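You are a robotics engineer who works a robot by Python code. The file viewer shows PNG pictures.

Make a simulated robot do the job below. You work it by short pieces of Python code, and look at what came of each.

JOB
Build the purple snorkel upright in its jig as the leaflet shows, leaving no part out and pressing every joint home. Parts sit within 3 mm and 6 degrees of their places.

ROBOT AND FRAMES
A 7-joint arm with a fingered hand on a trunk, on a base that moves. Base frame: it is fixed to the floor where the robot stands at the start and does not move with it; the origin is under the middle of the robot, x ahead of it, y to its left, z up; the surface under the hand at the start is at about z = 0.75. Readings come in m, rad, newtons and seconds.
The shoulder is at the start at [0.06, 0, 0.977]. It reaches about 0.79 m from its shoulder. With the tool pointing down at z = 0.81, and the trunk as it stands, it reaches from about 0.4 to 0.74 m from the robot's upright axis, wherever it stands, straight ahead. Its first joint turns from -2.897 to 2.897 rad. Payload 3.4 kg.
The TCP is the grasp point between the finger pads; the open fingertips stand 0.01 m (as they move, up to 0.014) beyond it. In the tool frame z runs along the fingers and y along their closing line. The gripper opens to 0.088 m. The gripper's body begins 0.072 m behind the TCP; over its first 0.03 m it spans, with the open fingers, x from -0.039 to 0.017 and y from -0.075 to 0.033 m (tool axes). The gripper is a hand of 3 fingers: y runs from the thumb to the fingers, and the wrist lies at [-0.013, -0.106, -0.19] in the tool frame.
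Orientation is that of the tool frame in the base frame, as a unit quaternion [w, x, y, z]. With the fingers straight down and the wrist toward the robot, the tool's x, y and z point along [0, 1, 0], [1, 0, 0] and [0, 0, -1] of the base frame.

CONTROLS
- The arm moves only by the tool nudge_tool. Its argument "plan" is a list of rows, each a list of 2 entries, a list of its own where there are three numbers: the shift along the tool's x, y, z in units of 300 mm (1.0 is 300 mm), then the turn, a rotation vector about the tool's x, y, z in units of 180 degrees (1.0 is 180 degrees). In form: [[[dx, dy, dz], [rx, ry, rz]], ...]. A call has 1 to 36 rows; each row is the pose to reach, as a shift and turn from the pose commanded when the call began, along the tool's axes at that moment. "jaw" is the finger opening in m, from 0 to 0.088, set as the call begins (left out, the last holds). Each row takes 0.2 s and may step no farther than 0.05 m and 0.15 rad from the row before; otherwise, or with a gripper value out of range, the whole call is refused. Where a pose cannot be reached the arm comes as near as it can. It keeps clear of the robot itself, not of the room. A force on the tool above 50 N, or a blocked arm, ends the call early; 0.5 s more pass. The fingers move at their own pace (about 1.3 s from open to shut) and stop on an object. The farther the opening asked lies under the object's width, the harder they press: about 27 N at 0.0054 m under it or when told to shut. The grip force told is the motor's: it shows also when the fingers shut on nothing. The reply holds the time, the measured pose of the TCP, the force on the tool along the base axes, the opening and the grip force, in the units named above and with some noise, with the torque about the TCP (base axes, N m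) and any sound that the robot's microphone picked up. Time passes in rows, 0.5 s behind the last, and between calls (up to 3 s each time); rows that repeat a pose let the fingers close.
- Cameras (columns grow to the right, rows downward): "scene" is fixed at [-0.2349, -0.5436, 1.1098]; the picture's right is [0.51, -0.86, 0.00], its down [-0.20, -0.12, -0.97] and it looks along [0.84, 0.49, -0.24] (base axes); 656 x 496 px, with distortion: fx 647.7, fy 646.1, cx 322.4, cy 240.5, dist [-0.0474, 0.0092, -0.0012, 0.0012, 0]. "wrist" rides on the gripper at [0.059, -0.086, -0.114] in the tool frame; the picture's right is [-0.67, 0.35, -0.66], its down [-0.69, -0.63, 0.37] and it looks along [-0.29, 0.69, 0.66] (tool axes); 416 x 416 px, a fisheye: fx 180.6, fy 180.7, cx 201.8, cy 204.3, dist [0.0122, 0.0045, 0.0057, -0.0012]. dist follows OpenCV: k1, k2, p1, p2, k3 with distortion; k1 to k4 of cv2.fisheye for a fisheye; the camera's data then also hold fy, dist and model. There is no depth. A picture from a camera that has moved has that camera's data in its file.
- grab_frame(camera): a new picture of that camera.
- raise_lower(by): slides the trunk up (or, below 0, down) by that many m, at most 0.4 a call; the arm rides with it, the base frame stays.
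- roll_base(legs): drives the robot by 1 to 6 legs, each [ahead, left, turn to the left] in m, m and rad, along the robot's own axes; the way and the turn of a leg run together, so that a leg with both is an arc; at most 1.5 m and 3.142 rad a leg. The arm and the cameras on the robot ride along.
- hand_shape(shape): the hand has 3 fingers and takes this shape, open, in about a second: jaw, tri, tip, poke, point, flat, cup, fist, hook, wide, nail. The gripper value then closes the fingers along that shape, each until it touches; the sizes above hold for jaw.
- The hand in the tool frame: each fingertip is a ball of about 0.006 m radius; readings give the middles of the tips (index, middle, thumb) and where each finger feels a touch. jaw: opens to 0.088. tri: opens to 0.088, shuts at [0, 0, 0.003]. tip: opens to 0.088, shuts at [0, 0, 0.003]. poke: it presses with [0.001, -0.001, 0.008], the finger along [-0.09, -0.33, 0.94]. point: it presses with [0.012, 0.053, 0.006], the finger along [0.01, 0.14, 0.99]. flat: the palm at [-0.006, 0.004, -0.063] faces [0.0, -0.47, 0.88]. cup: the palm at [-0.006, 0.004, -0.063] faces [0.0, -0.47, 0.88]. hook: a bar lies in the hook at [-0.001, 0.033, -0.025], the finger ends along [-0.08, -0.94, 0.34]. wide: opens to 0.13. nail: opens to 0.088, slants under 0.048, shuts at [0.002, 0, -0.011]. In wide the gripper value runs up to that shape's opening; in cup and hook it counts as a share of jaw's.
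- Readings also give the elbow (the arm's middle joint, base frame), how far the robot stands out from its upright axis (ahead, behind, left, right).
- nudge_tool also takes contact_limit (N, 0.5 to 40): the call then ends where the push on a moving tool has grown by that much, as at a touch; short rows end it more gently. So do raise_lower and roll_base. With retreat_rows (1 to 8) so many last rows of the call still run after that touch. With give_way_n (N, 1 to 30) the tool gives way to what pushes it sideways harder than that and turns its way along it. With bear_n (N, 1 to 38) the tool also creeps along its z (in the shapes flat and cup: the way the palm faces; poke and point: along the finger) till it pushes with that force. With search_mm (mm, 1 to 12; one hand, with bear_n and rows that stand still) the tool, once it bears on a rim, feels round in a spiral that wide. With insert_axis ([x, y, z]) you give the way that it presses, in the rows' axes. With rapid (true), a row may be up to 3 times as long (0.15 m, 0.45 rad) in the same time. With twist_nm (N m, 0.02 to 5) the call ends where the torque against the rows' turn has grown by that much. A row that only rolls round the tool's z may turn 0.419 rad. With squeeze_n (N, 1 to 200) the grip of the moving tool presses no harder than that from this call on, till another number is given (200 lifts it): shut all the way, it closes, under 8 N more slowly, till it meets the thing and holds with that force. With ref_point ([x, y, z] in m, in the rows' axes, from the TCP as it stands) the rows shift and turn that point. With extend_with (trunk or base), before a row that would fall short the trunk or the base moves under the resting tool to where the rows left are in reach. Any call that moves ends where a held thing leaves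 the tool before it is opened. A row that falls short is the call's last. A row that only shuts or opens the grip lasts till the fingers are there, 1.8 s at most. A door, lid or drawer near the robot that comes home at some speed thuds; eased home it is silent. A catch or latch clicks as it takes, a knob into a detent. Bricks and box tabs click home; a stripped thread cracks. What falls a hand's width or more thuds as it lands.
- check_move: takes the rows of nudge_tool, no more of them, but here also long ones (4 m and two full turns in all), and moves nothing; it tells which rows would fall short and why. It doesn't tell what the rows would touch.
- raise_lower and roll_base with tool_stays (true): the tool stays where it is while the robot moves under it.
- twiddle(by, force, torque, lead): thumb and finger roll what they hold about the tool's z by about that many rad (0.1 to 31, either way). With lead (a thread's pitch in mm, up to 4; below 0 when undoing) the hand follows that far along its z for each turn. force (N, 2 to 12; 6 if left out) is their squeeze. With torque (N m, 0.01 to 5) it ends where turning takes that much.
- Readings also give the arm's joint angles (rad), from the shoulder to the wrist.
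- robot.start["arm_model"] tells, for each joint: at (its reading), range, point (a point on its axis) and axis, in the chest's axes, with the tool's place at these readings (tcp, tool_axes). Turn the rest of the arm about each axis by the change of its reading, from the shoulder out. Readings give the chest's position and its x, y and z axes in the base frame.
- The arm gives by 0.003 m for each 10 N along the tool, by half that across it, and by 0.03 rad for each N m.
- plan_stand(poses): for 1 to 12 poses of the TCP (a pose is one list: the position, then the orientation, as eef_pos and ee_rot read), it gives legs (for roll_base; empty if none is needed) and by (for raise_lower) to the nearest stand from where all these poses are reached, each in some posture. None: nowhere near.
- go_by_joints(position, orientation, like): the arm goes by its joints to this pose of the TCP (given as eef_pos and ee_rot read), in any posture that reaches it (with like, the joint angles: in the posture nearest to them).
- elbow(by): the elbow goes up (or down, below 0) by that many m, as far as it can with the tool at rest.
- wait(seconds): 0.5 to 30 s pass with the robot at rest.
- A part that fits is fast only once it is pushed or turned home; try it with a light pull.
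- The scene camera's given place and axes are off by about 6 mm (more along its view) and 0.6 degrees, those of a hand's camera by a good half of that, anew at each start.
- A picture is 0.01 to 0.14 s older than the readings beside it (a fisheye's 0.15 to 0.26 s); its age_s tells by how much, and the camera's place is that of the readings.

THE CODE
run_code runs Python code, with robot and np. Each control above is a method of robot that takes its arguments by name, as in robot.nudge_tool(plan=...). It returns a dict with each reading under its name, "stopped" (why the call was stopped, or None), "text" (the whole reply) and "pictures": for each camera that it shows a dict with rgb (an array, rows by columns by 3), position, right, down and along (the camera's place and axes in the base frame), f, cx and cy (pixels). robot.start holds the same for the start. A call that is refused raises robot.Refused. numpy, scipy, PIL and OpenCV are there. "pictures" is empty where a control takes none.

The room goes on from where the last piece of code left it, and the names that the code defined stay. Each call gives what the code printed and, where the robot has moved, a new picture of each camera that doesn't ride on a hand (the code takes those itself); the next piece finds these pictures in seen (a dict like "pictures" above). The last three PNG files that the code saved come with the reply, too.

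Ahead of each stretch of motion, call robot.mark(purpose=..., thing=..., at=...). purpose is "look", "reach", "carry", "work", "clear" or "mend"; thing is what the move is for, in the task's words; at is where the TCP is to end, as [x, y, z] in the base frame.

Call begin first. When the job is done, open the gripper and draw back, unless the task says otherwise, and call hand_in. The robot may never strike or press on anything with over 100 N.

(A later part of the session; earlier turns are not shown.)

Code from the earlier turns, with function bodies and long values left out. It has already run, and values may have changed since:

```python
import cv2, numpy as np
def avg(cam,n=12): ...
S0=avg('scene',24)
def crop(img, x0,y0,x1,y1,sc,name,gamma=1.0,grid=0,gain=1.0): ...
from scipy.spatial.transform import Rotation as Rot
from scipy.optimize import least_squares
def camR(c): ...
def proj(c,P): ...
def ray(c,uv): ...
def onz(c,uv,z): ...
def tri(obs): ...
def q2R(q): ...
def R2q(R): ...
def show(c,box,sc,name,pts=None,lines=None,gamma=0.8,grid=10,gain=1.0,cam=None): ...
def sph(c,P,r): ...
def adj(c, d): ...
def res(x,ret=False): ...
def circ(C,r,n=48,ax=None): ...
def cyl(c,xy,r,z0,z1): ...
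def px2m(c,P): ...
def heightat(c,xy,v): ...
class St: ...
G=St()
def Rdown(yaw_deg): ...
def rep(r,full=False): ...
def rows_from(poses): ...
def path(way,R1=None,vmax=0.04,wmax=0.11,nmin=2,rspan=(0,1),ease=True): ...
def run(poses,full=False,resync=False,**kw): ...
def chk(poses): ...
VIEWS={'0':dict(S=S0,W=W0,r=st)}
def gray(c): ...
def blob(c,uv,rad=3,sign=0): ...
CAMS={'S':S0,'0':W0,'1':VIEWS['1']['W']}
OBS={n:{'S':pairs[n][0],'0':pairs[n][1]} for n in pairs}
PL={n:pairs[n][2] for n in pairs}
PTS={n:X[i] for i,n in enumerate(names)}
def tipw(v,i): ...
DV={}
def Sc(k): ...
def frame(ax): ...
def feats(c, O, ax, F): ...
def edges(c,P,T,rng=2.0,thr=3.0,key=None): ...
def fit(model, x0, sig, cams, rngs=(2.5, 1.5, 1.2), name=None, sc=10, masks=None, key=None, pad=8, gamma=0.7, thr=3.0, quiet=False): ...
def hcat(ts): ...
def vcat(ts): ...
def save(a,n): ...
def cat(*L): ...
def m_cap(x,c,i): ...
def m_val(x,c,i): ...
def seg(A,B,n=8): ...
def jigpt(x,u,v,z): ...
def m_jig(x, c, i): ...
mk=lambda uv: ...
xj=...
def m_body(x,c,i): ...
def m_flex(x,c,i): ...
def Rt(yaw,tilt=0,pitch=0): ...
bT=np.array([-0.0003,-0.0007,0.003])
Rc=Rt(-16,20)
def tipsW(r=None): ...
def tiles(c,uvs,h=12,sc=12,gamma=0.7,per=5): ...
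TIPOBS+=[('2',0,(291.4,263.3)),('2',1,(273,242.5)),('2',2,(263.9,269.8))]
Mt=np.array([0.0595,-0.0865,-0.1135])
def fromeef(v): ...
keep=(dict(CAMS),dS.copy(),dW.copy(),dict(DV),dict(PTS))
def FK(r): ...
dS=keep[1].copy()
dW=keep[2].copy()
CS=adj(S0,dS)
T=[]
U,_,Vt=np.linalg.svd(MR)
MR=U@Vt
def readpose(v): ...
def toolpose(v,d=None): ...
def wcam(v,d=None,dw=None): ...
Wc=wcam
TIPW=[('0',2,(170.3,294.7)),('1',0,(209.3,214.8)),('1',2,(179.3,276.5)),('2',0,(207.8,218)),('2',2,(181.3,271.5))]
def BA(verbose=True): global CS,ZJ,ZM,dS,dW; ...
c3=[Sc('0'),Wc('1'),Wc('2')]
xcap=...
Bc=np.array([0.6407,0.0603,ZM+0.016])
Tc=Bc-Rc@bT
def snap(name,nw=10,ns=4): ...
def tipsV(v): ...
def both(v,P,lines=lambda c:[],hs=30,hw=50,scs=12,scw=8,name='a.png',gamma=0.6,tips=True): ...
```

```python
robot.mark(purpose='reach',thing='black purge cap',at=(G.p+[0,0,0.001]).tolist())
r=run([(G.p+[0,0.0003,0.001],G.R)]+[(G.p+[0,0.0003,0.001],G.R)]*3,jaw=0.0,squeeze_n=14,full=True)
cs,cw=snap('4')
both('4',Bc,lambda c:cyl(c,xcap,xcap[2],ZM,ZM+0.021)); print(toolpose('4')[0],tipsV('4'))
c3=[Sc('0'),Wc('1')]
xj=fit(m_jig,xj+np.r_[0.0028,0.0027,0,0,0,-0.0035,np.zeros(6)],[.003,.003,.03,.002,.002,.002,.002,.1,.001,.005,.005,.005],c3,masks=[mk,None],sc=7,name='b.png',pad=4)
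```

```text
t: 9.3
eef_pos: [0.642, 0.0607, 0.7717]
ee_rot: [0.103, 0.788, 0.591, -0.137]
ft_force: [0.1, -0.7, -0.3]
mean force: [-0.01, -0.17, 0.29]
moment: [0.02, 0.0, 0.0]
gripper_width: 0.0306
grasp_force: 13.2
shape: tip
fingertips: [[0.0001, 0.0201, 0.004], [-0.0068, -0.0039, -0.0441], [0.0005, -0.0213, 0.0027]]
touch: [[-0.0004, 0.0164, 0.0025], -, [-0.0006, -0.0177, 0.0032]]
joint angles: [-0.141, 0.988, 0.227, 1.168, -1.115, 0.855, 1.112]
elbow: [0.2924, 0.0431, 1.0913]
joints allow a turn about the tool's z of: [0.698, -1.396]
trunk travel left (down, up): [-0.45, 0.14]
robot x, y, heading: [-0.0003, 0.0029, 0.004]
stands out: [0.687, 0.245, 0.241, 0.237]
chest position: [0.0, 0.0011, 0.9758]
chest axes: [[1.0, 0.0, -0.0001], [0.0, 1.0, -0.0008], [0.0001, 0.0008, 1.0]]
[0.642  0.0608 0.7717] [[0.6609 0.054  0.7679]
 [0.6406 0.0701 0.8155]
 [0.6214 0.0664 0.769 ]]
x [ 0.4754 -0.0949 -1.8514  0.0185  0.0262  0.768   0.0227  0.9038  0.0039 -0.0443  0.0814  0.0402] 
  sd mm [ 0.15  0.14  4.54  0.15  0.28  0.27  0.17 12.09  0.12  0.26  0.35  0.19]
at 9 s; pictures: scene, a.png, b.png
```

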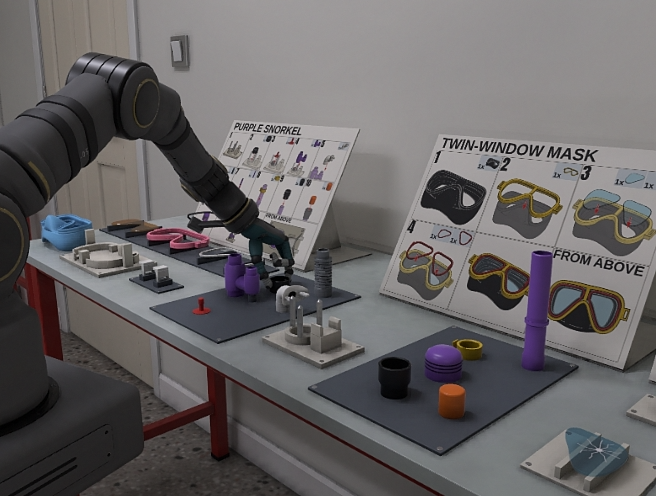

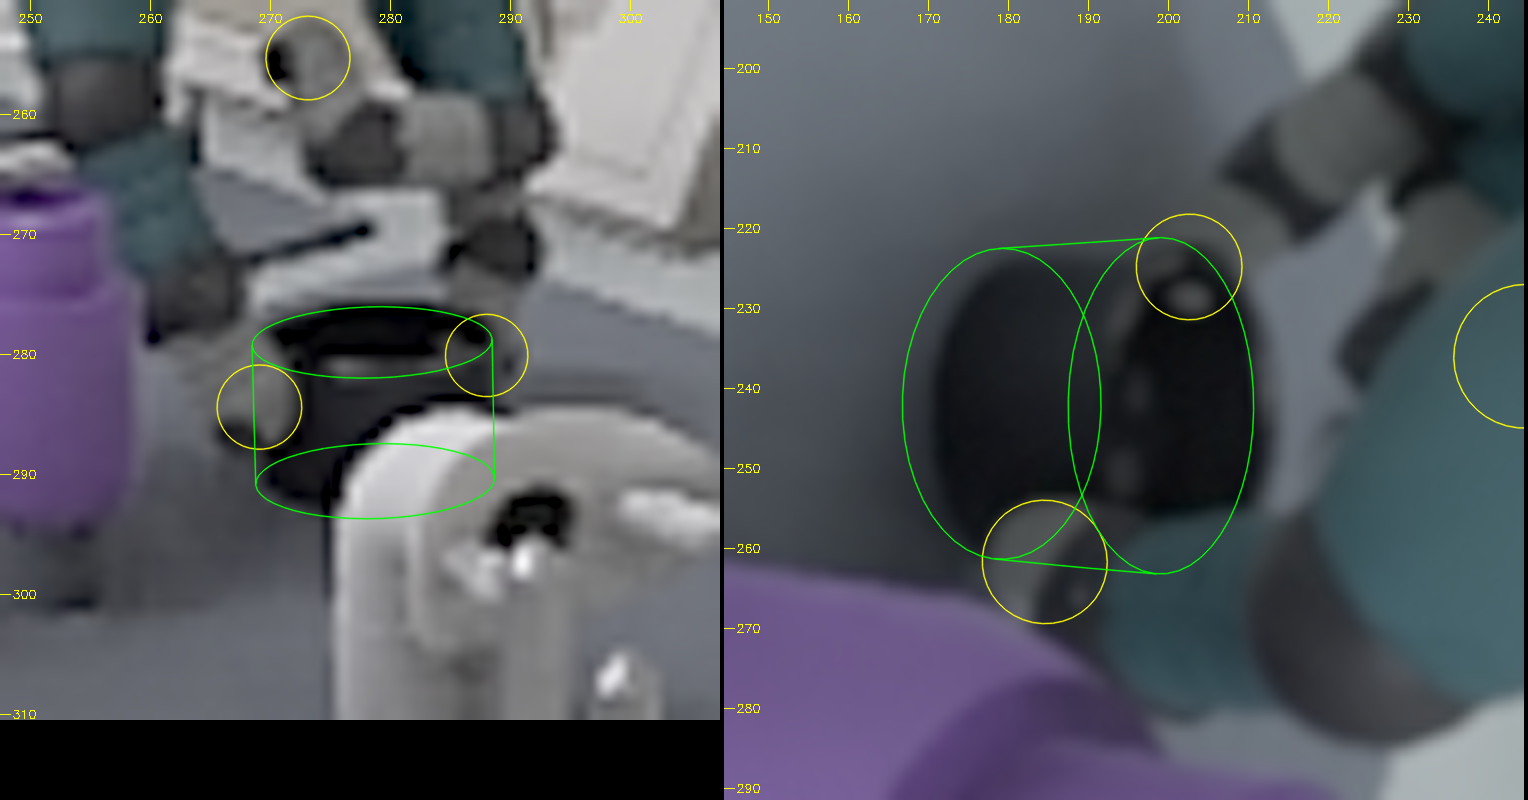

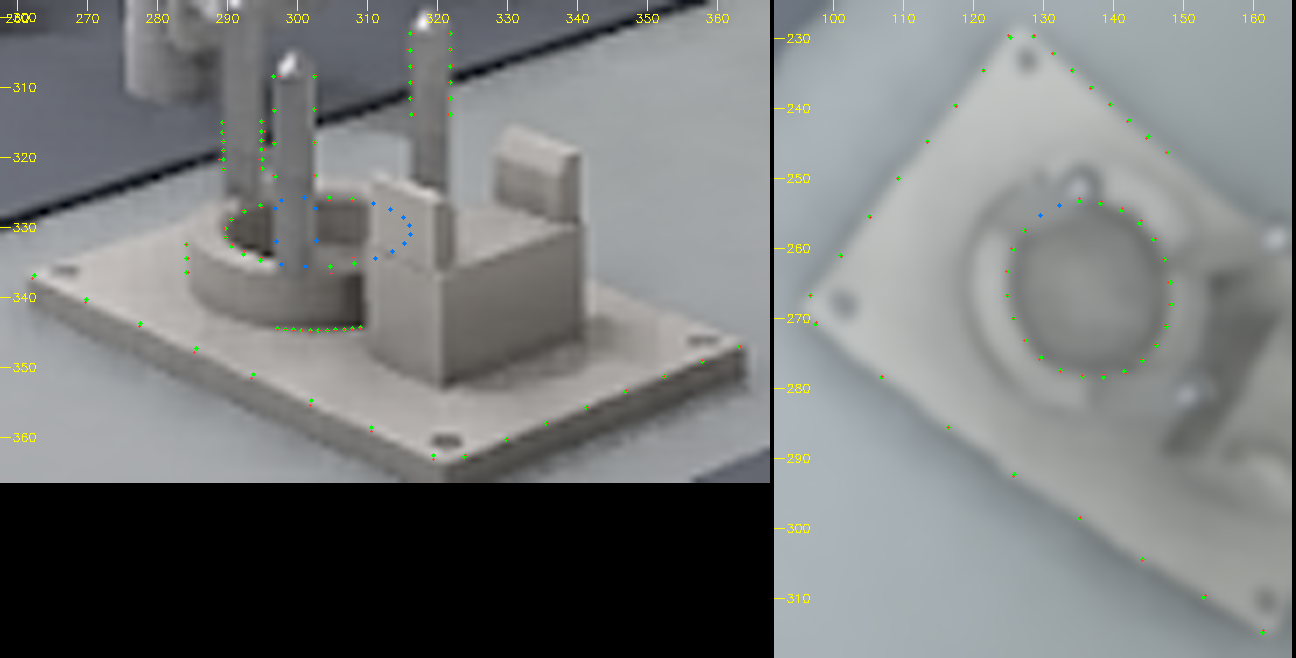

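```python
J=np.array([xj[0],xj[1]])
Bj=np.array([J[0],J[1],0.836]); Tj=Bj-Rc@bT
robot.mark(purpose='carry',thing='black purge cap',at=(np.array([J[0],J[1],ZJ+0.015])-Rc@bT).tolist())
r=run(path([G.p+[-0.002,-0.003,0.05],[0.585,0.005,0.862],[0.50,-0.072,0.856],Tj],vmax=0.035))
cs,cw=snap('5')
def jiglines(c,x=None):
    x=xj if x is None else x
    L=[circ([x[0],x[1],x[5]],x[3])]
    for a in (np.pi,x[7],-x[7]):
        L+=cyl(c,jigpt(x,x[6]*np.cos(a),x[6]*np.sin(a),0),x[8],x[5],0.809)
    L.append(np.vstack([seg(jigpt(x,a,b,ZJ),jigpt(x,c_,d,ZJ))[0] for a,b,c_,d in[(x[9],-x[11],x[10],-x[11]),(x[10],-x[11],x[10],x[11]),(x[10],x[11],x[9],x[11]),(x[9],x[11],x[9],-x[11])]]))
    return L
both('5',[J[0],J[1],0.805],lambda c:cyl(c,J,0.017,0.821,0.842)+jiglines(c),hs=50,hw=75,scs=8,scw=6,gamma=0.7); print(toolpose('5')[0])
```

```text
t 12.4 stop: None | pos [0.476, -0.0943, 0.8391] err mm [-0.5 -0.4  0.4] rot err deg [-0.21  0.16 -0.11]
   F [-0.3, 0.1, -0.6] M [-0.02, -0.01, 0.02] w 0.0291 g 14.3 tips [[0.001, 0.0204, 0.0032], [-0.0071, -0.0017, -0.0492], [0.0021, -0.0217, 0.002]]
    {'touch': [[0.0002, 0.0171, 0.0031], None, [-0.0006, -0.0183, 0.0034]], "joints allow a turn about the tool's z of": [3.142, -0.175]}
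[ 0.4756 -0.0944  0.8391]
at 12 s; pictures: scene, a.png
```

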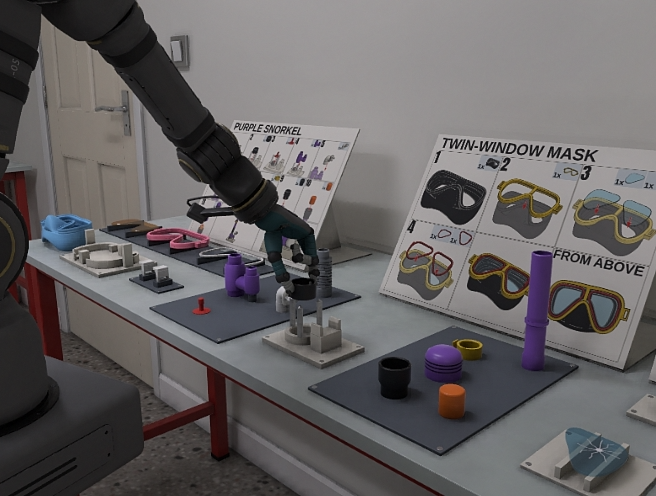

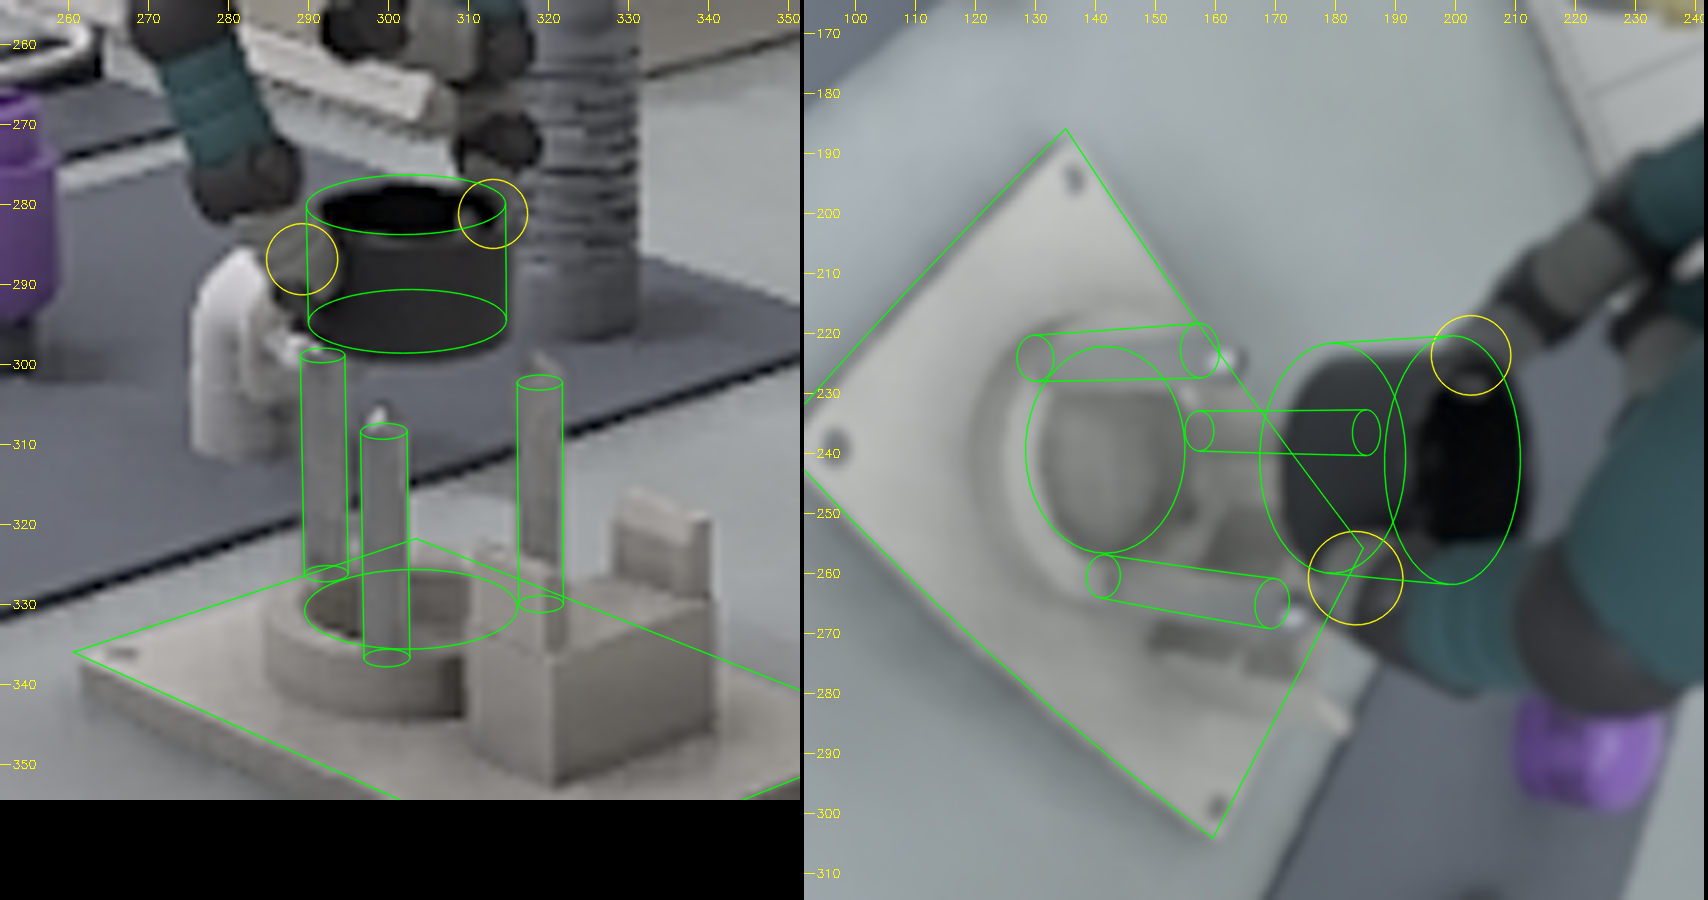

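```python
cw=Wc('5')
g={n:proj(cw,PTS[n])[0] for n in ['J1','J2','J4','L1','R1','R2','R3','L4','L3','p1','p2','mk1','mk3','lf3','lf1','Lc4','bt','bb','valt','ft','flo','cage']}
g={n:u for n,u in g.items() if np.hypot(*(u-[202,204]))<205}
print(g)
save(tiles(cw,g),'a.png'); show(cw,(0,0,416,416),3,'b.png',gamma=0.7,grid=20)
```

```text
{'J1': array([ 95.175, 236.7  ]), 'J2': array([158.899 , 297.5852]), 'J4': array([135.3352, 192.9375]), 'L1': array([ 20.4619, 238.8011]), 'R1': array([157.2867, 340.3455]), 'R2': array([208.9328, 359.9925]), 'R3': array([219.9427, 206.1341]), 'L4': array([177.3099, 116.5246]), 'L3': array([131.6975,  28.863 ]), 'p1': array([160.6667, 222.6296]), 'p2': array([172.6034, 265.3482]), 'mk1': array([190.954 , 118.6781]), 'mk3': array([315.4847,  78.3303]), 'lf3': array([147.556 ,  35.5406]), 'Lc4': array([180.3395, 118.9734]), 'bb': array([107.7942,  45.0207]), 'ft': array([199.0023,  76.7048]), 'flo': array([226.3825, 332.0215]), 'cage': array([215.6421, 326.9459])}
at 12 s; pictures: a.png, b.png
```

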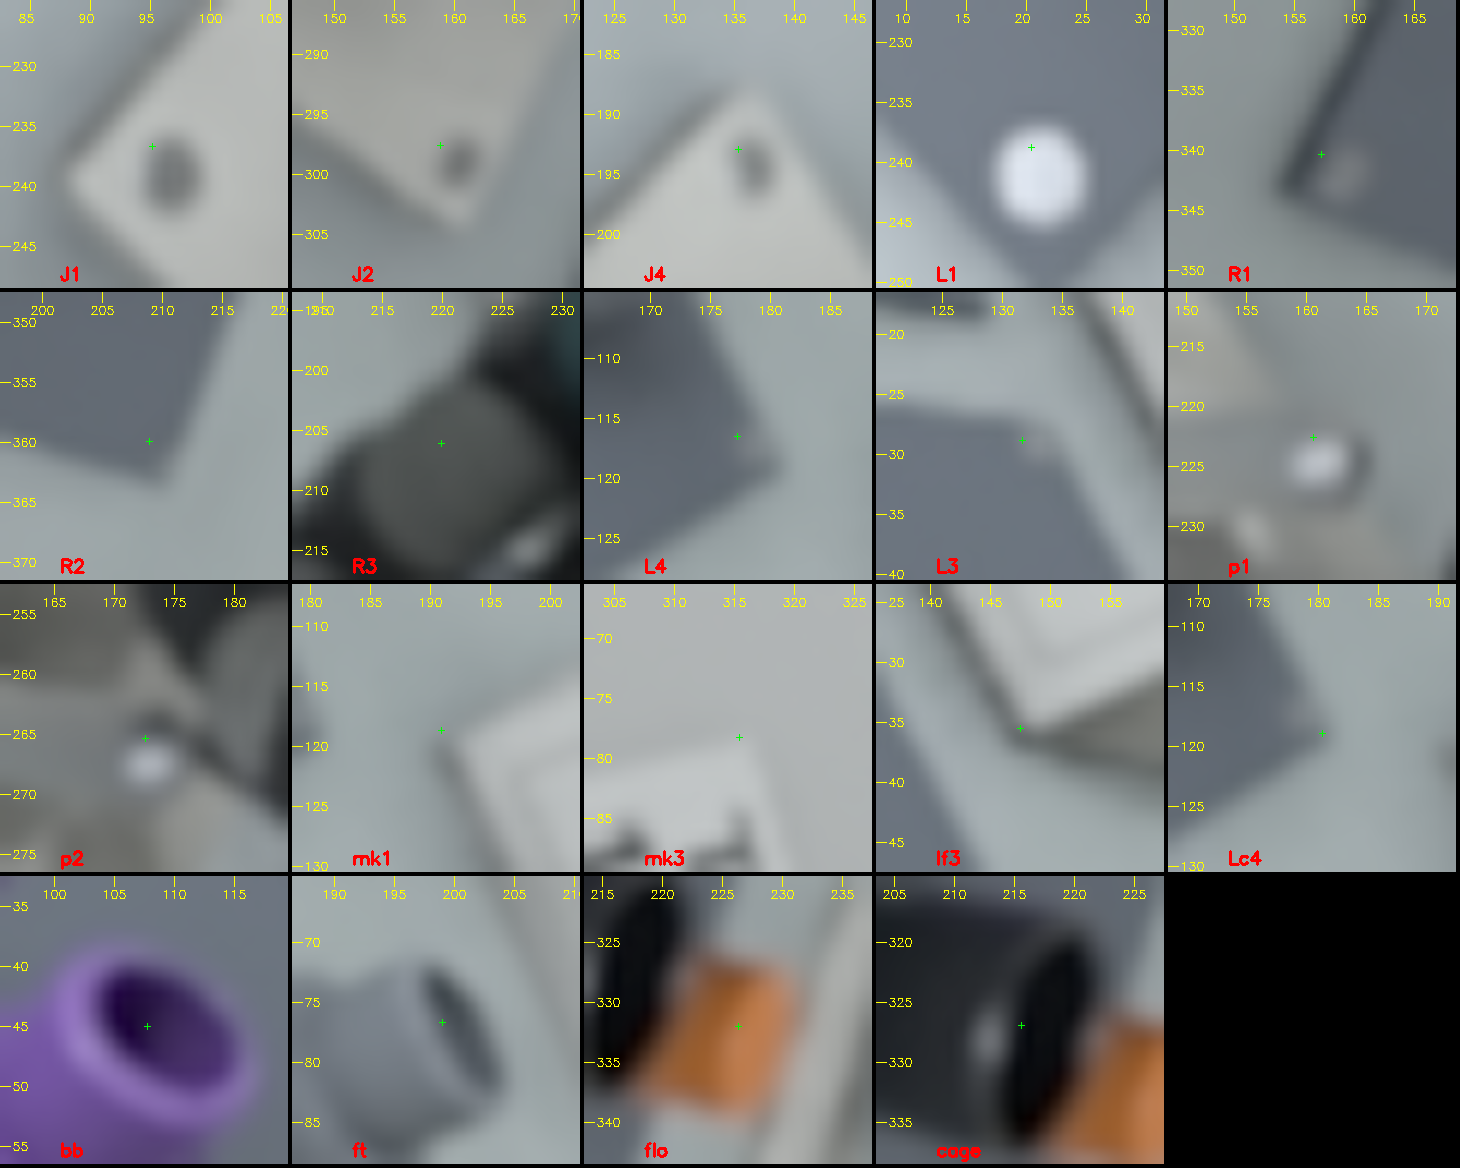

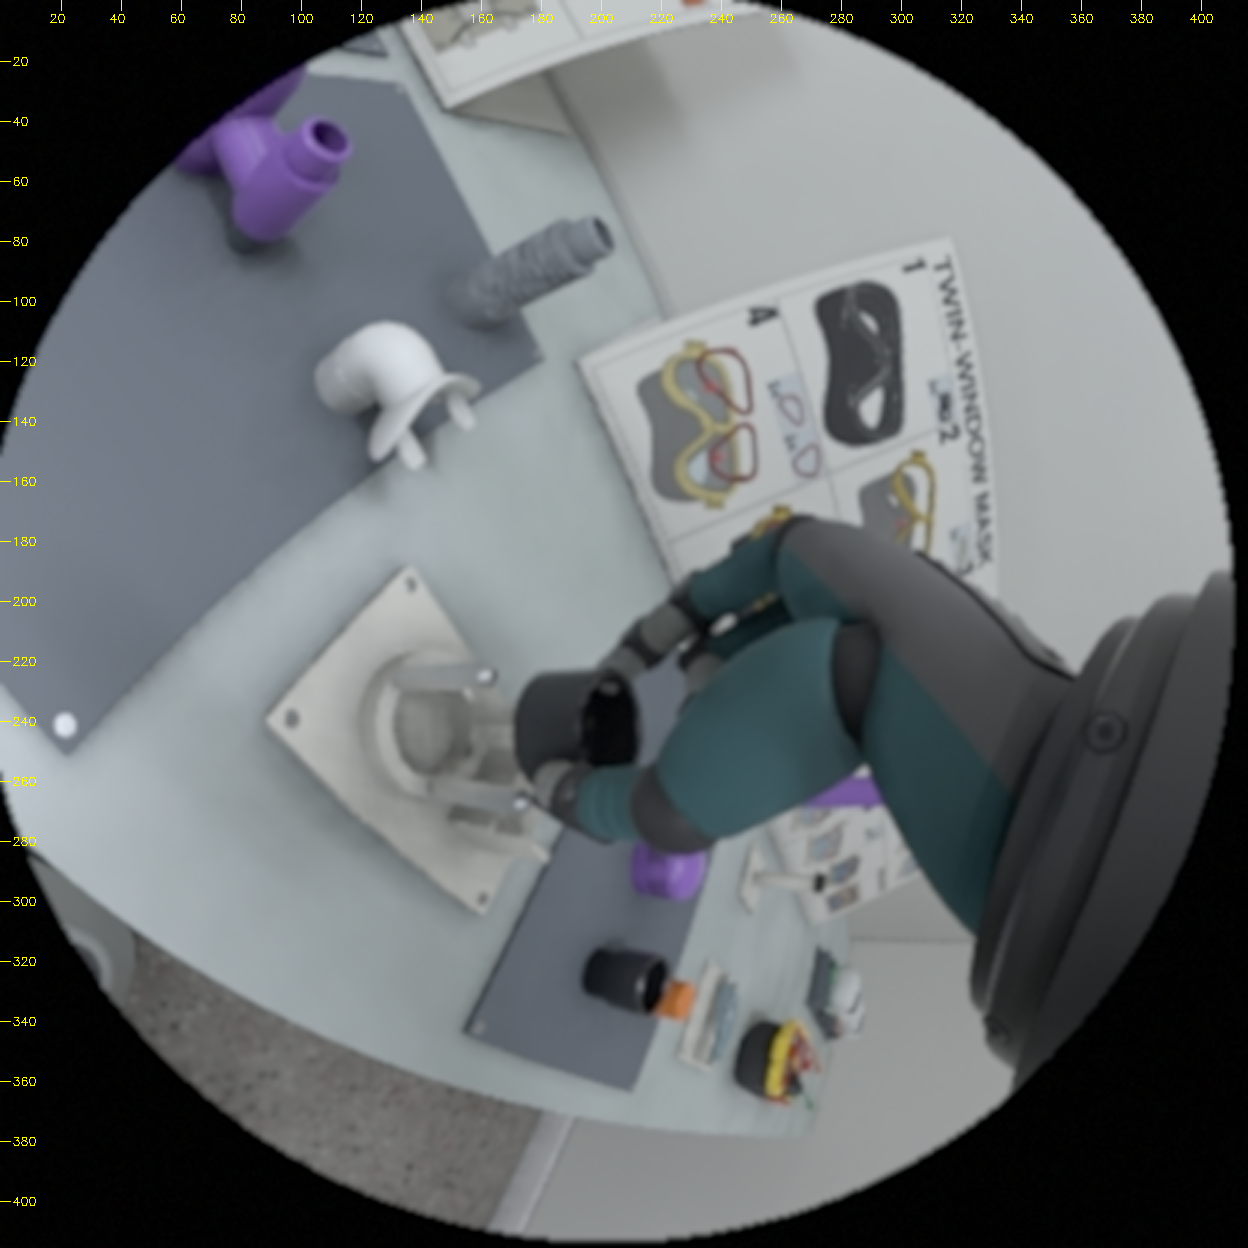

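```python
def centroid(c,uv,rad=4,sign=-1):
    g=gray(c); u,v=uv
    for it in range(4):
        x0,y0=int(round(u)),int(round(v)); ys,xs=np.mgrid[y0-rad-1:y0+rad+2,x0-rad-1:x0+rad+2]
        d=np.hypot(xs-u,ys-v); z=sign*g[ys,xs]; m=d<=rad
        pk=z[d<=1.5].max(); bg=np.median(z[(d>rad-1)&(d<=rad+0.5)]); w=np.clip(z-(bg+0.35*(pk-bg)),0,None)*m
        u,v=(w*xs).sum()/w.sum(),(w*ys).sum()/w.sum()
    return (round(u,2),round(v,2))
for n,uv,rad,sg in [('J1',(96.8,239.1),4,-1),('J2',(160.3,299),3,-1),('J4',(136.7,194.3),3,-1),('L1',(21.3,241.2),6,1),('R1',(159.2,342),3,1)]:
    OBS[n]['5']=centroid(cw,uv,rad,sg); print(n,OBS[n]['5'])
for n,uv in {'L3':(132.7,29.3),'p1':(161.8,224.5),'p2':(173.6,267),'mk1':(191.8,119.4),'mk3':(316.3,78.6),'lf3':(148.2,35.8),'Lc4':(181.3,119.3),'bb':(109,45.3),'ft':(200.4,77.3),'flo':(228.2,333.2),'cage':(217.5,328)}.items(): OBS[n]['5']=uv
TIPOBS+=[('5',2,(288.6,287.6))]
BA()
xj=fit(m_jig,xj,[.003,.003,.03,.002,.002,.002,.002,.1,.001,.005,.005,.005],[Sc('0'),Wc('1')],masks=[mk,None],sc=7,pad=4)
def axis(x): return np.array([x[3],x[4],1.])/np.linalg.norm([x[3],x[4],1.])
def m_capH(x,c,i): return feats(c,x[:3],axis(x),[('side',0.017,0.002,0.019),('near',0.017,0),('far',0.017,0.021)])
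def notnear(v,c,r=1.6):
    tp=tipsV(v); U=proj(c,tp); rad=[np.linalg.norm(proj(c,sph(c,t,0.006))-u,axis=1).mean() for t,u in zip(tp,U)]
    return lambda uv: np.all([np.linalg.norm(uv-u,axis=1)>r*q for u,q in zip(U,rad)],axis=0)
cs,cw=Sc('5'),Wc('5')
x=fit(m_capH,[J[0],J[1],0.820,0,0],[.003,.003,.003,.1,.1],[cs,cw],masks=[notnear('5',cs,1.3),lambda uv:(uv[:,1]<252)&notnear('5',cw,1.3)(uv)],sc=12,name='a.png',rngs=(3,2,1.2))
print(toolpose('5')[0],np.degrees(x[3:]))
```

```text
J1 (96.86, 239.26)
J2 (160.48, 299.15)
J4 (136.75, 194.42)
L1 (21.1, 241.18)
R1 (159.25, 342.26)
L1 [0.418  0.0098 0.7544] {'S': (-0.3, 0.2), '0': (0.1, -0.2), '1': (0.0, -0.1), '5': (0.1, 0.0)}
R1 [ 0.3619 -0.1828  0.7545] {'S': (-0.1, 0.1), '0': (-0.1, 0.4), '1': (0.2, -0.2), '5': (-0.2, -0.1)}
R2 [ 0.3113 -0.3592  0.7543] {'S': (-0.0, -0.0), '0': (0.9, -0.1), '1': (0.1, 0.5)}
R3 [ 0.63   -0.2587  0.7544] {'S': (-0.1, 0.2), '0': (0.6, -0.1)}
Lc2 [0.4638 0.191  0.7544] {'S': (0.1, -0.2), '0': (-0.4, 0.0)}
Lc3 [0.7425 0.1132 0.7544] {'S': (-0.0, -0.4), '0': (-0.0, -0.8), '1': (0.0, 0.2), '2': (0.0, 0.1)}
Lc4 [ 0.6893 -0.0742  0.7543] {'S': (-0.2, -1.0), '0': (0.1, -0.2), '1': (0.1, 0.1), '5': (0.0, 0.2)}
J1 [ 0.4535 -0.0497  0.7587] {'S': (0.6, -0.1), '0': (-0.0, 0.7), '1': (-0.2, 0.1), '2': (0.2, 0.2), '5': (-0.1, -0.2)}
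J2 [ 0.422  -0.1576  0.7588] {'S': (0.3, -0.2), '0': (-0.2, 0.4), '1': (-0.5, -0.0), '5': (0.0, 0.0)}
J3 [ 0.4849 -0.1769  0.7588] {'S': (0.1, 0.1), '0': (-0.5, -0.2)}
lf1 [0.9077 0.0464 1.016 ] {'S': (-0.3, 0.1), '0': (0.7, 0.9), '1': (0.1, -0.0), '2': (0.1, -0.1)}
lf2 [1.0009 0.4323 1.0177] {'S': (0.1, 0.0), '0': (-0.1, -0.1)}
lf3 [0.7658 0.0876 0.7555] {'S': (-0.3, -0.1), '0': (0.3, 0.2), '1': (-0.1, 0.5), '2': (0.1, -0.2), '5': (0.0, 0.1)}
mk1 [ 0.719  -0.0931  0.7553] {'S': (0.1, -0.2), '0': (0.1, 0.2), '1': (-0.5, 0.1), '5': (0.1, -0.0)}
mk2 [ 0.598  -0.4949  0.7528] {'S': (0.1, -0.1), '0': (-1.0, 0.0)}
flo [ 0.3835 -0.3445  0.7833] {'S': (0.1, -0.1), '0': (-0.2, 0.2), '1': (0.2, -0.0), '5': (-0.3, -0.1)}
cage [ 0.3962 -0.2704  0.7915] {'S': (-0.0, -0.2), '0': (0.2, 0.3), '1': (-0.1, -0.1), '5': (-0.2, 0.1)}
clip [ 0.5444 -0.311   0.7695] {'S': (-0.1, 0.0), '0': (0.2, 0.0)}
bt [0.587  0.1116 0.8247] {'S': (0.1, -0.1), '0': (0.0, 0.0), '1': (-0.4, 0.1), '2': (0.0, -0.0)}
bb [0.5744 0.0674 0.8125] {'S': (0.0, -0.0), '0': (-0.2, -0.1), '1': (-0.2, 0.1), '2': (0.2, -0.1), '5': (-0.1, 0.0)}
ft [ 0.6591 -0.018   0.8346] {'S': (-0.1, 0.0), '0': (0.2, -0.1), '1': (-0.0, 0.0), '5': (-0.0, 0.0)}
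p1 [ 0.4814 -0.0735  0.8132] {'S': (-0.3, 0.5), '0': (0.2, -0.6), '1': (-0.0, -0.0), '2': (-0.3, 0.1), '5': (0.5, 0.0)}
p3 [ 0.4882 -0.1132  0.8134] {'S': (-0.4, 0.3), '0': (0.3, -0.1), '1': (0.2, -0.1), '2': (0.1, 0.0)}
J4 [ 0.5192 -0.0687  0.7588] {'1': (0.0, -0.0), '5': (-0.0, -0.0)}
L4 [ 0.6854 -0.0668  0.7544] {'S': (-0.1, 0.2), '1': (0.2, -0.1)}
p2 [ 0.4541 -0.1034  0.8134] {'S': (-0.3, 0.5), '1': (-0.2, -0.3), '2': (-0.0, -0.1), '5': (0.7, 0.1)}
mk3 [ 0.8607 -0.1374  1.0157] {'S': (-0.0, -0.2), '0': (0.0, -0.1), '1': (-0.2, -0.0), '2': (-0.2, 0.1), '5': (0.1, 0.1)}
L3 [0.7355 0.1096 0.7544] {'1': (0.1, -0.1), '2': (0.1, 0.0), '5': (-0.2, -0.0)}
Mc2 [0.75   0.1351 0.7544] {'S': (-0.0, 0.0), '1': (-0.4, -0.0), '2': (0.2, 0.0)}
capt [0.6396 0.0595 0.7749] {'S': (0.0, 0.0), '1': (0.1, -0.2), '2': (-0.1, 0.1)}
valt [0.4936 0.107  0.7549] {'S': (0.2, 0.0), '0': (-0.2, -0.1), '1': (-0.0, 0.0)}
dS [ 0.0077  0.0035 -0.0034  0.0038  0.0086 -0.0015] dW [-0.0006 -0.0023  0.0058  0.0018  0.0023  0.0021] zm,zj 0.7543938926361611 0.7587727053202016 cost 60.43275923211811
{'0': array([-0.0006, -0.0004, -0.    , -0.0008, -0.0018, -0.0001]), '1': array([ 0.0007,  0.0011, -0.    ,  0.0001, -0.0005, -0.0001]), '2': array([-0.001 , -0.0012,  0.0023, -0.0009,  0.0032, -0.0017]), '5': array([ 0.0008,  0.0006, -0.0012,  0.0021, -0.0006,  0.0006])}
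[[0.2, 0.6], [-0.7, -0.3], [0.9, -0.7], [-0.5, 1.0], [-0.8, -0.2], [0.2, -0.5], [0.6, -1.1], [0.7, -1.8], [1.1, -1.1], [0.4, 0.3]] [[0.6, -0.1], [-1.5, 0.7], [-0.8, -0.1], [-0.3, 0.4], [-0.5, -0.1]]
sd [0.0026 0.0012 0.0028 0.0014 0.0032 0.0022 0.0005 0.0006 0.0007 0.003  0.0025 0.0025 0.001  0.001 ]
x [ 0.475  -0.0955 -1.8514  0.0185  0.026   0.7689  0.0227  0.9028  0.0039 -0.0442  0.0812  0.0402] 
  sd mm [ 0.15  0.14  4.43  0.15  0.27  0.27  0.16 11.53  0.11  0.26  0.35  0.19]
x [ 0.4758 -0.097   0.8206 -0.0362 -0.0233] 
  sd mm [ 0.23  0.25  0.14 17.98 15.91]
[ 0.4764 -0.0937  0.8379] [-2.074  -1.3353]
at 12 s; pictures: a.png
```

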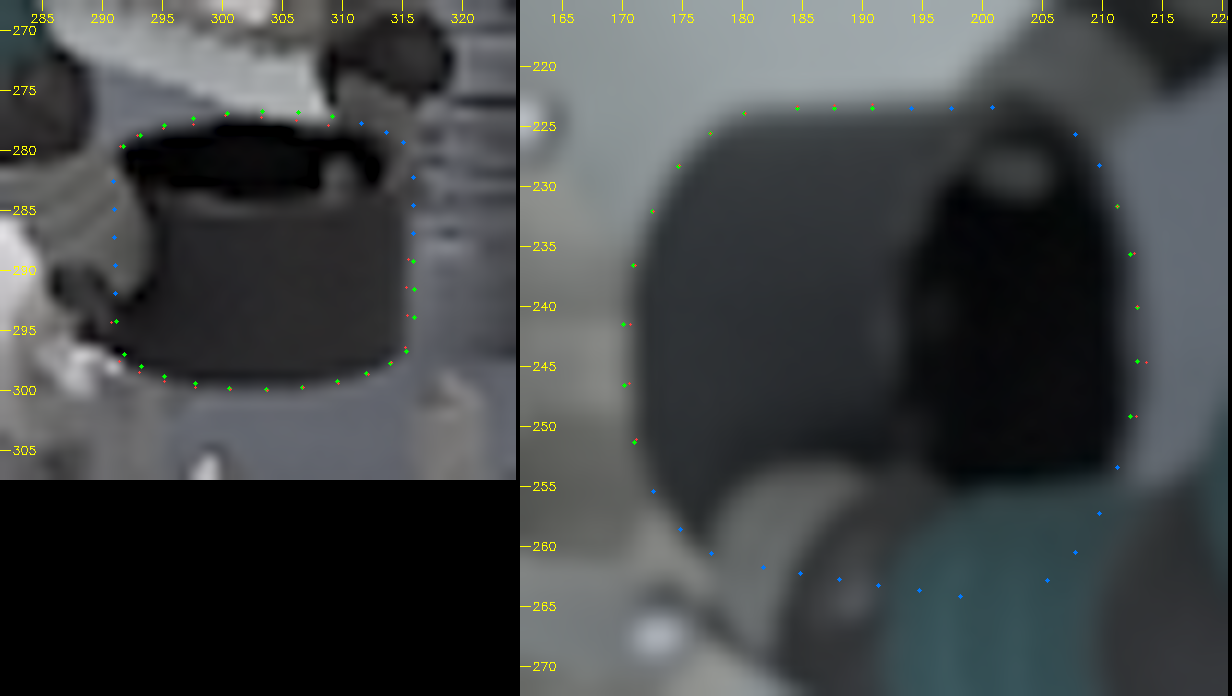

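```python
J=xj[:2].copy()
p1=G.p+[-0.0004,0.0011,-0.008]; p2=p1+[0,0,-0.056]
robot.mark(purpose='carry',thing='black purge cap',at=p2.tolist())
ps=[(p1,G.R)]+[(p1+(p2-p1)*t,G.R) for t in np.linspace(0,1,12)[1:]]
pc=G.p.copy()
r=run(ps,contact_limit=4,full=True)
cs,cw=snap('6')
both('6',[J[0],J[1],0.785],lambda c:cyl(c,J,0.017,ZJ,ZJ+0.021)[1:2],hs=40,hw=60,scs=10,scw=7,gamma=0.7,tips=False); print(toolpose('6')[0])
```

```text
t: 13.9
eef_pos: [0.4776, -0.0924, 0.826]
ee_rot: [0.105, 0.787, 0.592, -0.141]
ft_force: [2.4, 0.3, 1.7]
moment: [0.01, 0.02, -0.01]
gripper_width: 0.0291
grasp_force: 14.0
shape: tip
fingertips: [[0.001, 0.0204, 0.0032], [-0.0071, -0.0017, -0.0492], [0.0003, -0.021, 0.0022]]
touch: [[-0.0004, 0.0177, 0.0026], -, [0.0002, -0.0167, 0.0039]]
joint angles: [0.112, 0.26, 0.077, 2.159, -1.33, 0.456, 1.283]
elbow: [0.1611, -0.0103, 1.2223]
joints allow a turn about the tool's z of: [3.142, -0.175]
trunk travel left (down, up): [-0.45, 0.14]
robot x, y, heading: [-0.0003, 0.0029, 0.004]
stands out: [0.522, 0.245, 0.24, 0.237]
chest position: [-0.0003, 0.001, 0.9757]
chest axes: [[1.0, -0.0001, 0.0002], [0.0001, 1.0, -0.0006], [-0.0002, 0.0006, 1.0]]
stopped in row 4: the force on the tool changed by as much as was asked; the commanded pose now lies on the row's line, as far along as the tool got
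[ 0.4769 -0.0929  0.8263]
at 14 s; pictures: scene, a.png
```

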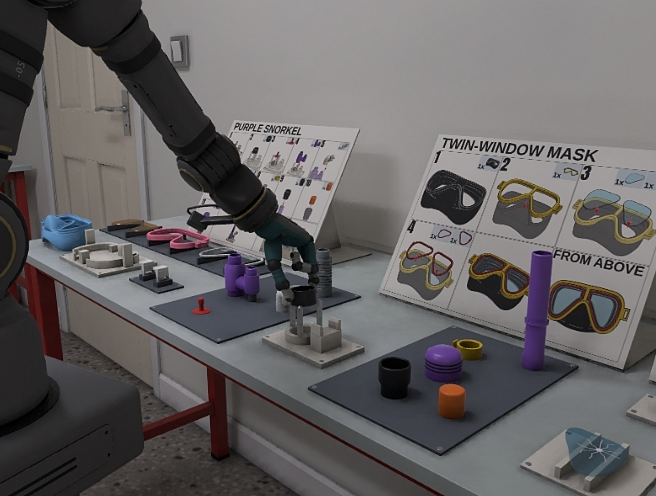

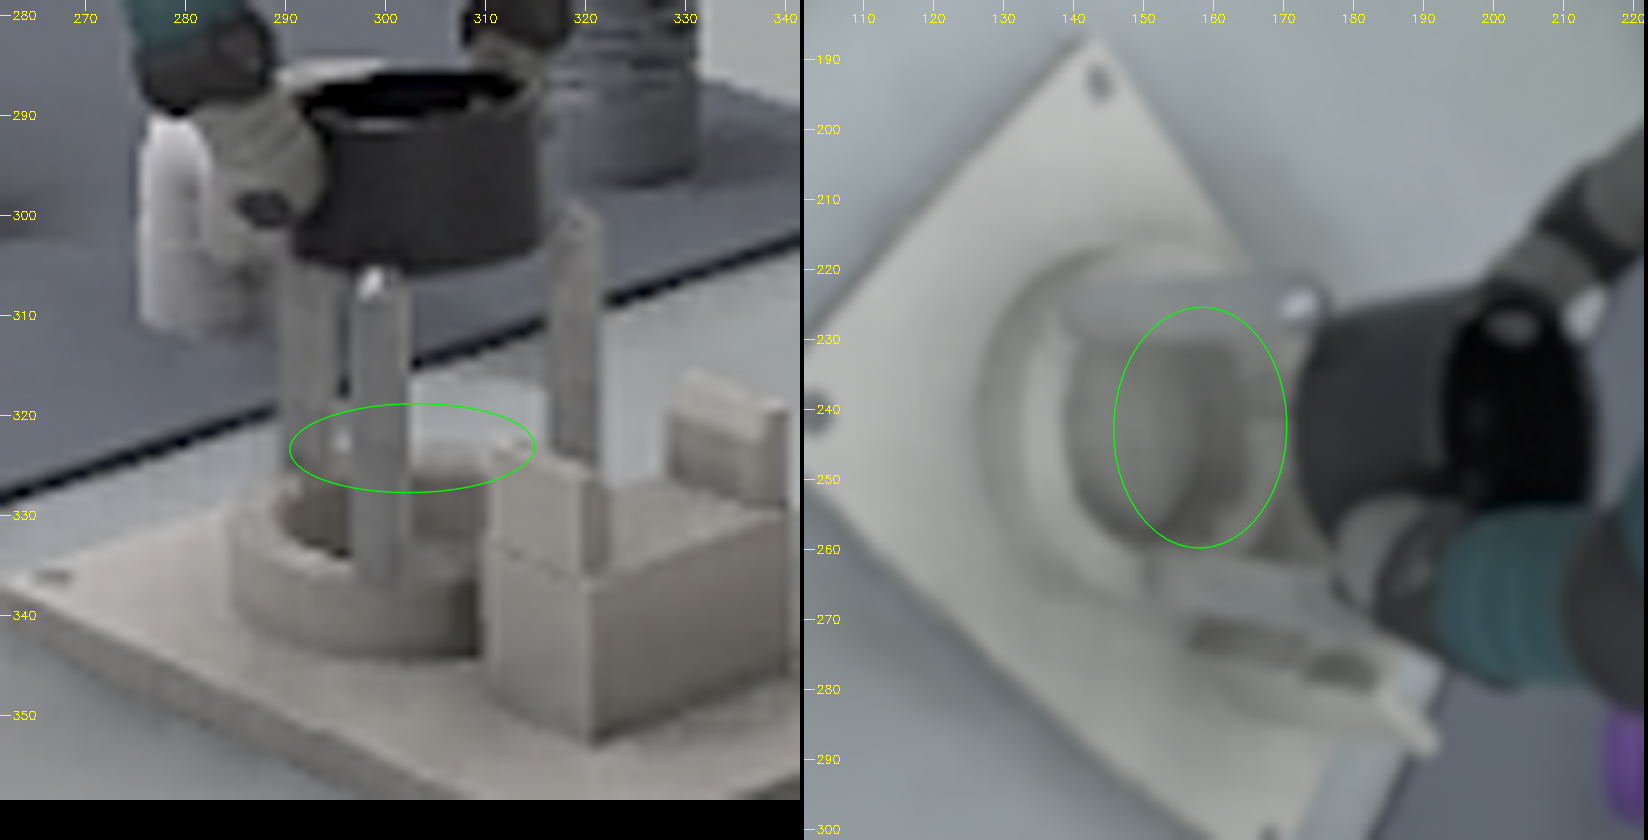

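```python
def onpath(P0,poses,p):
    pts=[P0]+[q for q,_ in poses]; best=None
    for i in range(len(poses)):
        a,b=pts[i],pts[i+1]; L=np.dot(b-a,b-a); t=np.clip(np.dot(p-a,b-a)/L,0,1) if L>1e-12 else 0; q=a+t*(b-a); d=np.linalg.norm(p-q)
        if best is None or d<best[0]: best=(d,q,poses[i][1])
    return best[1],best[2]
print(r['stopped'])
G.p,_=onpath(pc,ps,np.array(r['eef_pos'])); print(G.p)
def run(poses,full=False,resync=False,**kw):
    P0=G.p.copy()
    r=robot.nudge_tool(plan=rows_from(poses),**kw)
    if resync: G.p=np.array(r['eef_pos']); G.R=poses[-1][1].copy()
    elif r['stopped']: G.p,G.R=onpath(P0,poses,np.array(r['eef_pos']))
    else: G.p=poses[-1][0].copy(); G.R=poses[-1][1].copy()
    rep(r,full)
    if not full:
        for l in r['text'].split('\n'):
            if ':' not in l[:40] or l.startswith(('sound','heard','stopped')): print('   >>',l)
    return r
def register(v,obs,quiet=False):
    ns=list(obs); X=np.array([PTS[n] for n in ns]); U=np.array([obs[n] for n in ns])
    f=lambda d:np.r_[d/[.0012,.0012,.0012,.003,.003,.003],(proj(wcam(v,d),X)-U).ravel()/0.3]
    s=least_squares(f,np.zeros(6),loss='soft_l1',x_scale=1e-3); DV[v]=s.x
    if not quiet: print('reg',v,'d mm',(s.x[:3]*1000).round(1),'deg',np.degrees(s.x[3:]).round(2),{n:tuple(e.round(1)) for n,e in zip(ns,proj(wcam(v),X)-U)})
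SCR={'J1':-1,'J2':-1,'J3':-1,'J4':-1,'L1':1,'R1':1,'L3':1,'L4':1,'R2':1,'R3':1}
def handmask(uv):
    poly=np.array([(165,262),(195,205),(230,180),(262,165),(300,178),(360,215),(416,190),(416,416),(330,365),(320,315),(285,260),(230,292),(190,305),(160,300)],np.float32)
    return cv2.pointPolygonTest(poly,(float(uv[0]),float(uv[1])),False)<0
def autoreg(v,names=('J1','J2','J4','L1','R1'),img=None):
    DV.pop(v,None); c=wcam(v); obs={}; g=cv2.GaussianBlur(gray(c),(0,0),1.0)-cv2.GaussianBlur(gray(c),(0,0),3.0)
    for n in names:
        u=proj(c,PTS[n])[0]
        if np.hypot(*(u-[202,204]))>198 or not handmask(u): continue
        rad=np.linalg.norm(proj(c,circ(PTS[n],0.003))-u,axis=1).max()
        x0,y0=np.round(u).astype(int); w=SCR[n]*g[y0-3:y0+4,x0-3:x0+4]; k=np.unravel_index(w.argmax(),w.shape)
        if w.max()<1.5 or 0 in k or 6 in k: continue
        obs[n]=centroid(c,(x0-3+k[1],y0-3+k[0]),int(max(3,round(rad+1.5))),SCR[n])
    if obs: register(v,obs)
    if img and obs: save(tiles(wcam(v),obs,h=8,sc=12,per=6),img)
    return obs
autoreg('6',img='b.png')
cs,cw=Sc('6'),Wc('6')
x=fit(m_capH,[J[0],J[1],0.810,-0.1,0],[.003,.003,.003,.2,.2],[cs,cw],masks=[notnear('6',cs,1.3),lambda uv:(uv[:,1]<252)&notnear('6',cw,1.3)(uv)],sc=12,name='a.png',rngs=(3,2,1.2))
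print(toolpose('6')[0],np.degrees(x[3:]),tipsV('6'),J)
```

```text
stopped in row 4: the force on the tool changed by as much as was asked; the commanded pose now lies on the row's line, as far along as the tool got
[ 0.4761 -0.0928  0.826 ]
reg 6 d mm [-0.1 -0.1 -1. ] deg [ 0.11 -0.09 -0.04] {'J1': (0.0, -0.1), 'J2': (-0.4, -0.1), 'J4': (0.3, -0.1), 'L1': (0.0, 0.2), 'R1': (-0.1, 0.1)}
x [ 0.4752 -0.097   0.8098  0.0626  0.0866] 
  sd mm [ 0.2   0.19  0.12 12.98 11.95]
[ 0.4768 -0.093   0.8253] [3.588  4.9617] [[ 0.4963 -0.0989  0.8219]
 [ 0.4781 -0.0827  0.8739]
 [ 0.4565 -0.0876  0.8232]] [ 0.475  -0.0955]
at 14 s; pictures: b.png, a.png
```

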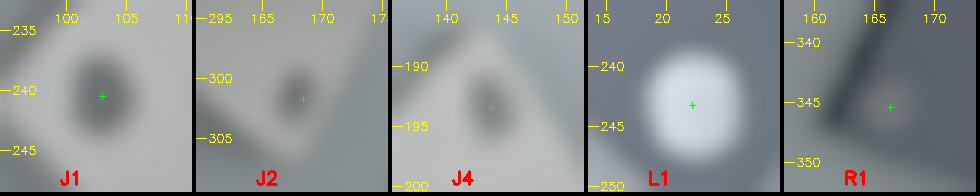

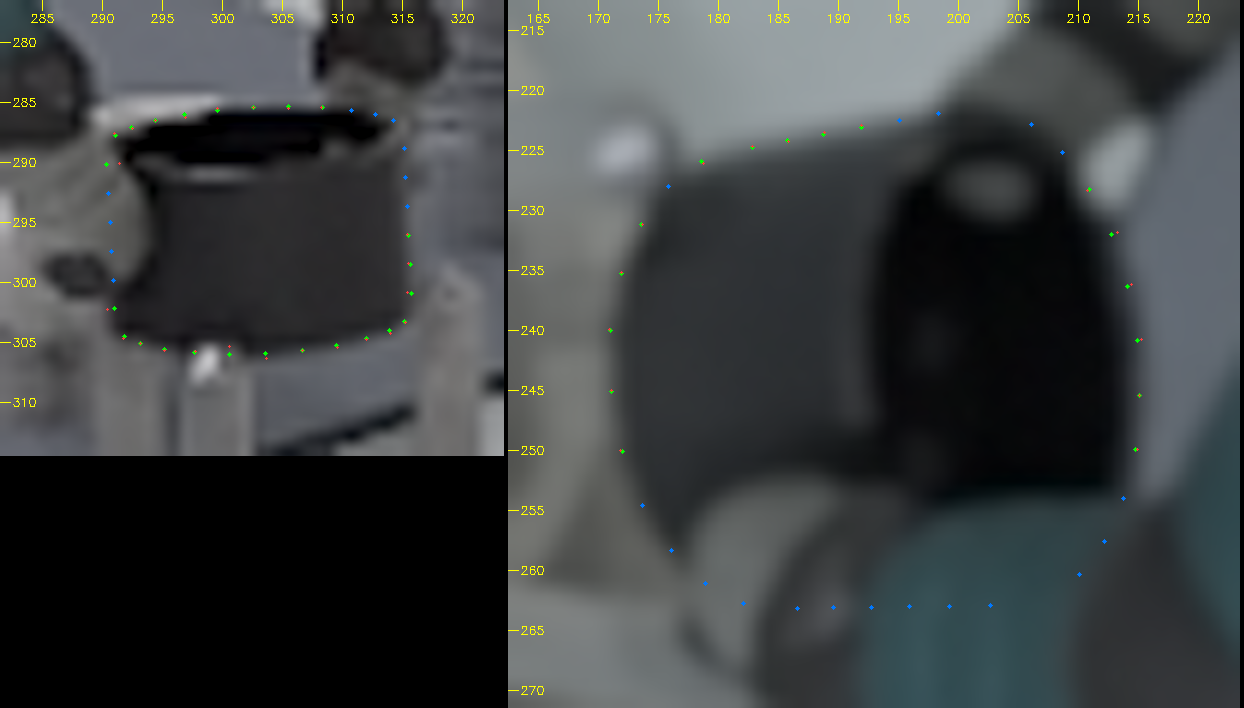

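```python
p1=G.p+[0.0016,0.0013,0.0003]; p2=p1+[0,0,-0.016]
robot.mark(purpose='carry',thing='black purge cap',at=[float(p1[0]),float(p1[1]),0.776])
ps=[(p1,G.R)]+[(p1+(p2-p1)*t,G.R) for t in np.linspace(0,1,5)[1:]]
r=run(ps,contact_limit=5)
cs,cw=snap('7'); autoreg('7'); cs,cw=Sc('7'),Wc('7')
x=fit(m_capH,[x[0]+.001,x[1]+.001,x[2]+r['eef_pos'][2]-0.826,0.03,0.03],[.003,.003,.003,.2,.2],[cs,cw],masks=[notnear('7',cs,1.3),lambda uv:(uv[:,1]<252)&notnear('7',cw,1.3)(uv)],sc=12,name='a.png',rngs=(3,2,1.2),pad=18)
print(toolpose('7')[0],np.degrees(x[3:]),tipsV('7'),J)
```

```text
t 15.4 stop: stopped in row 5: the force on the tool changed by as much as was asked; the commanded pose now lies on the row's line, as far along as the tool got | pos [0.479, -0.0907, 0.8214] err mm [1.3 0.8 0. ] rot err deg [-0.13  0.24 -0.06]
   F [3.1, 2.3, 1.6] M [0.01, 0.01, 0.04] w 0.0279 g 14.1 tips [[-0.0008, 0.0202, 0.0027], [-0.0071, -0.0017, -0.0492], [0.0003, -0.021, 0.0022]]
    {'touch': [[-0.0007, 0.0184, 0.003], None, [0.0001, -0.0174, 0.003]], "joints allow a turn about the tool's z of": [3.142, -0.175], 'stopped in row 5': "the force on the tool changed by as much as was asked; the commanded pose now lies on the row's line, as far along as the tool got"}
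   >> joints allow a turn about the tool's z of: [3.142, -0.175]
   >> stopped in row 5: the force on the tool changed by as much as was asked; the commanded pose now lies on the row's line, as far along as the tool got
reg 7 d mm [-0.1  0.1 -0.7] deg [ 0.1  -0.12 -0.12] {'J1': (-0.1, -0.2), 'J2': (-0.2, 0.2), 'J4': (0.3, -0.2), 'L1': (0.1, 0.2), 'R1': (-0.2, 0.0)}
x [ 0.4751 -0.0971  0.8075  0.1344  0.2536] 
  sd mm [ 0.23  0.19  0.12 11.9  11.68]
[ 0.4778 -0.0904  0.8203] [ 7.6996 14.5315] [[ 0.4968 -0.0977  0.818 ]
 [ 0.4791 -0.0802  0.8689]
 [ 0.4575 -0.0851  0.8182]] [ 0.475  -0.0955]
at 15 s; pictures: scene, a.png
```

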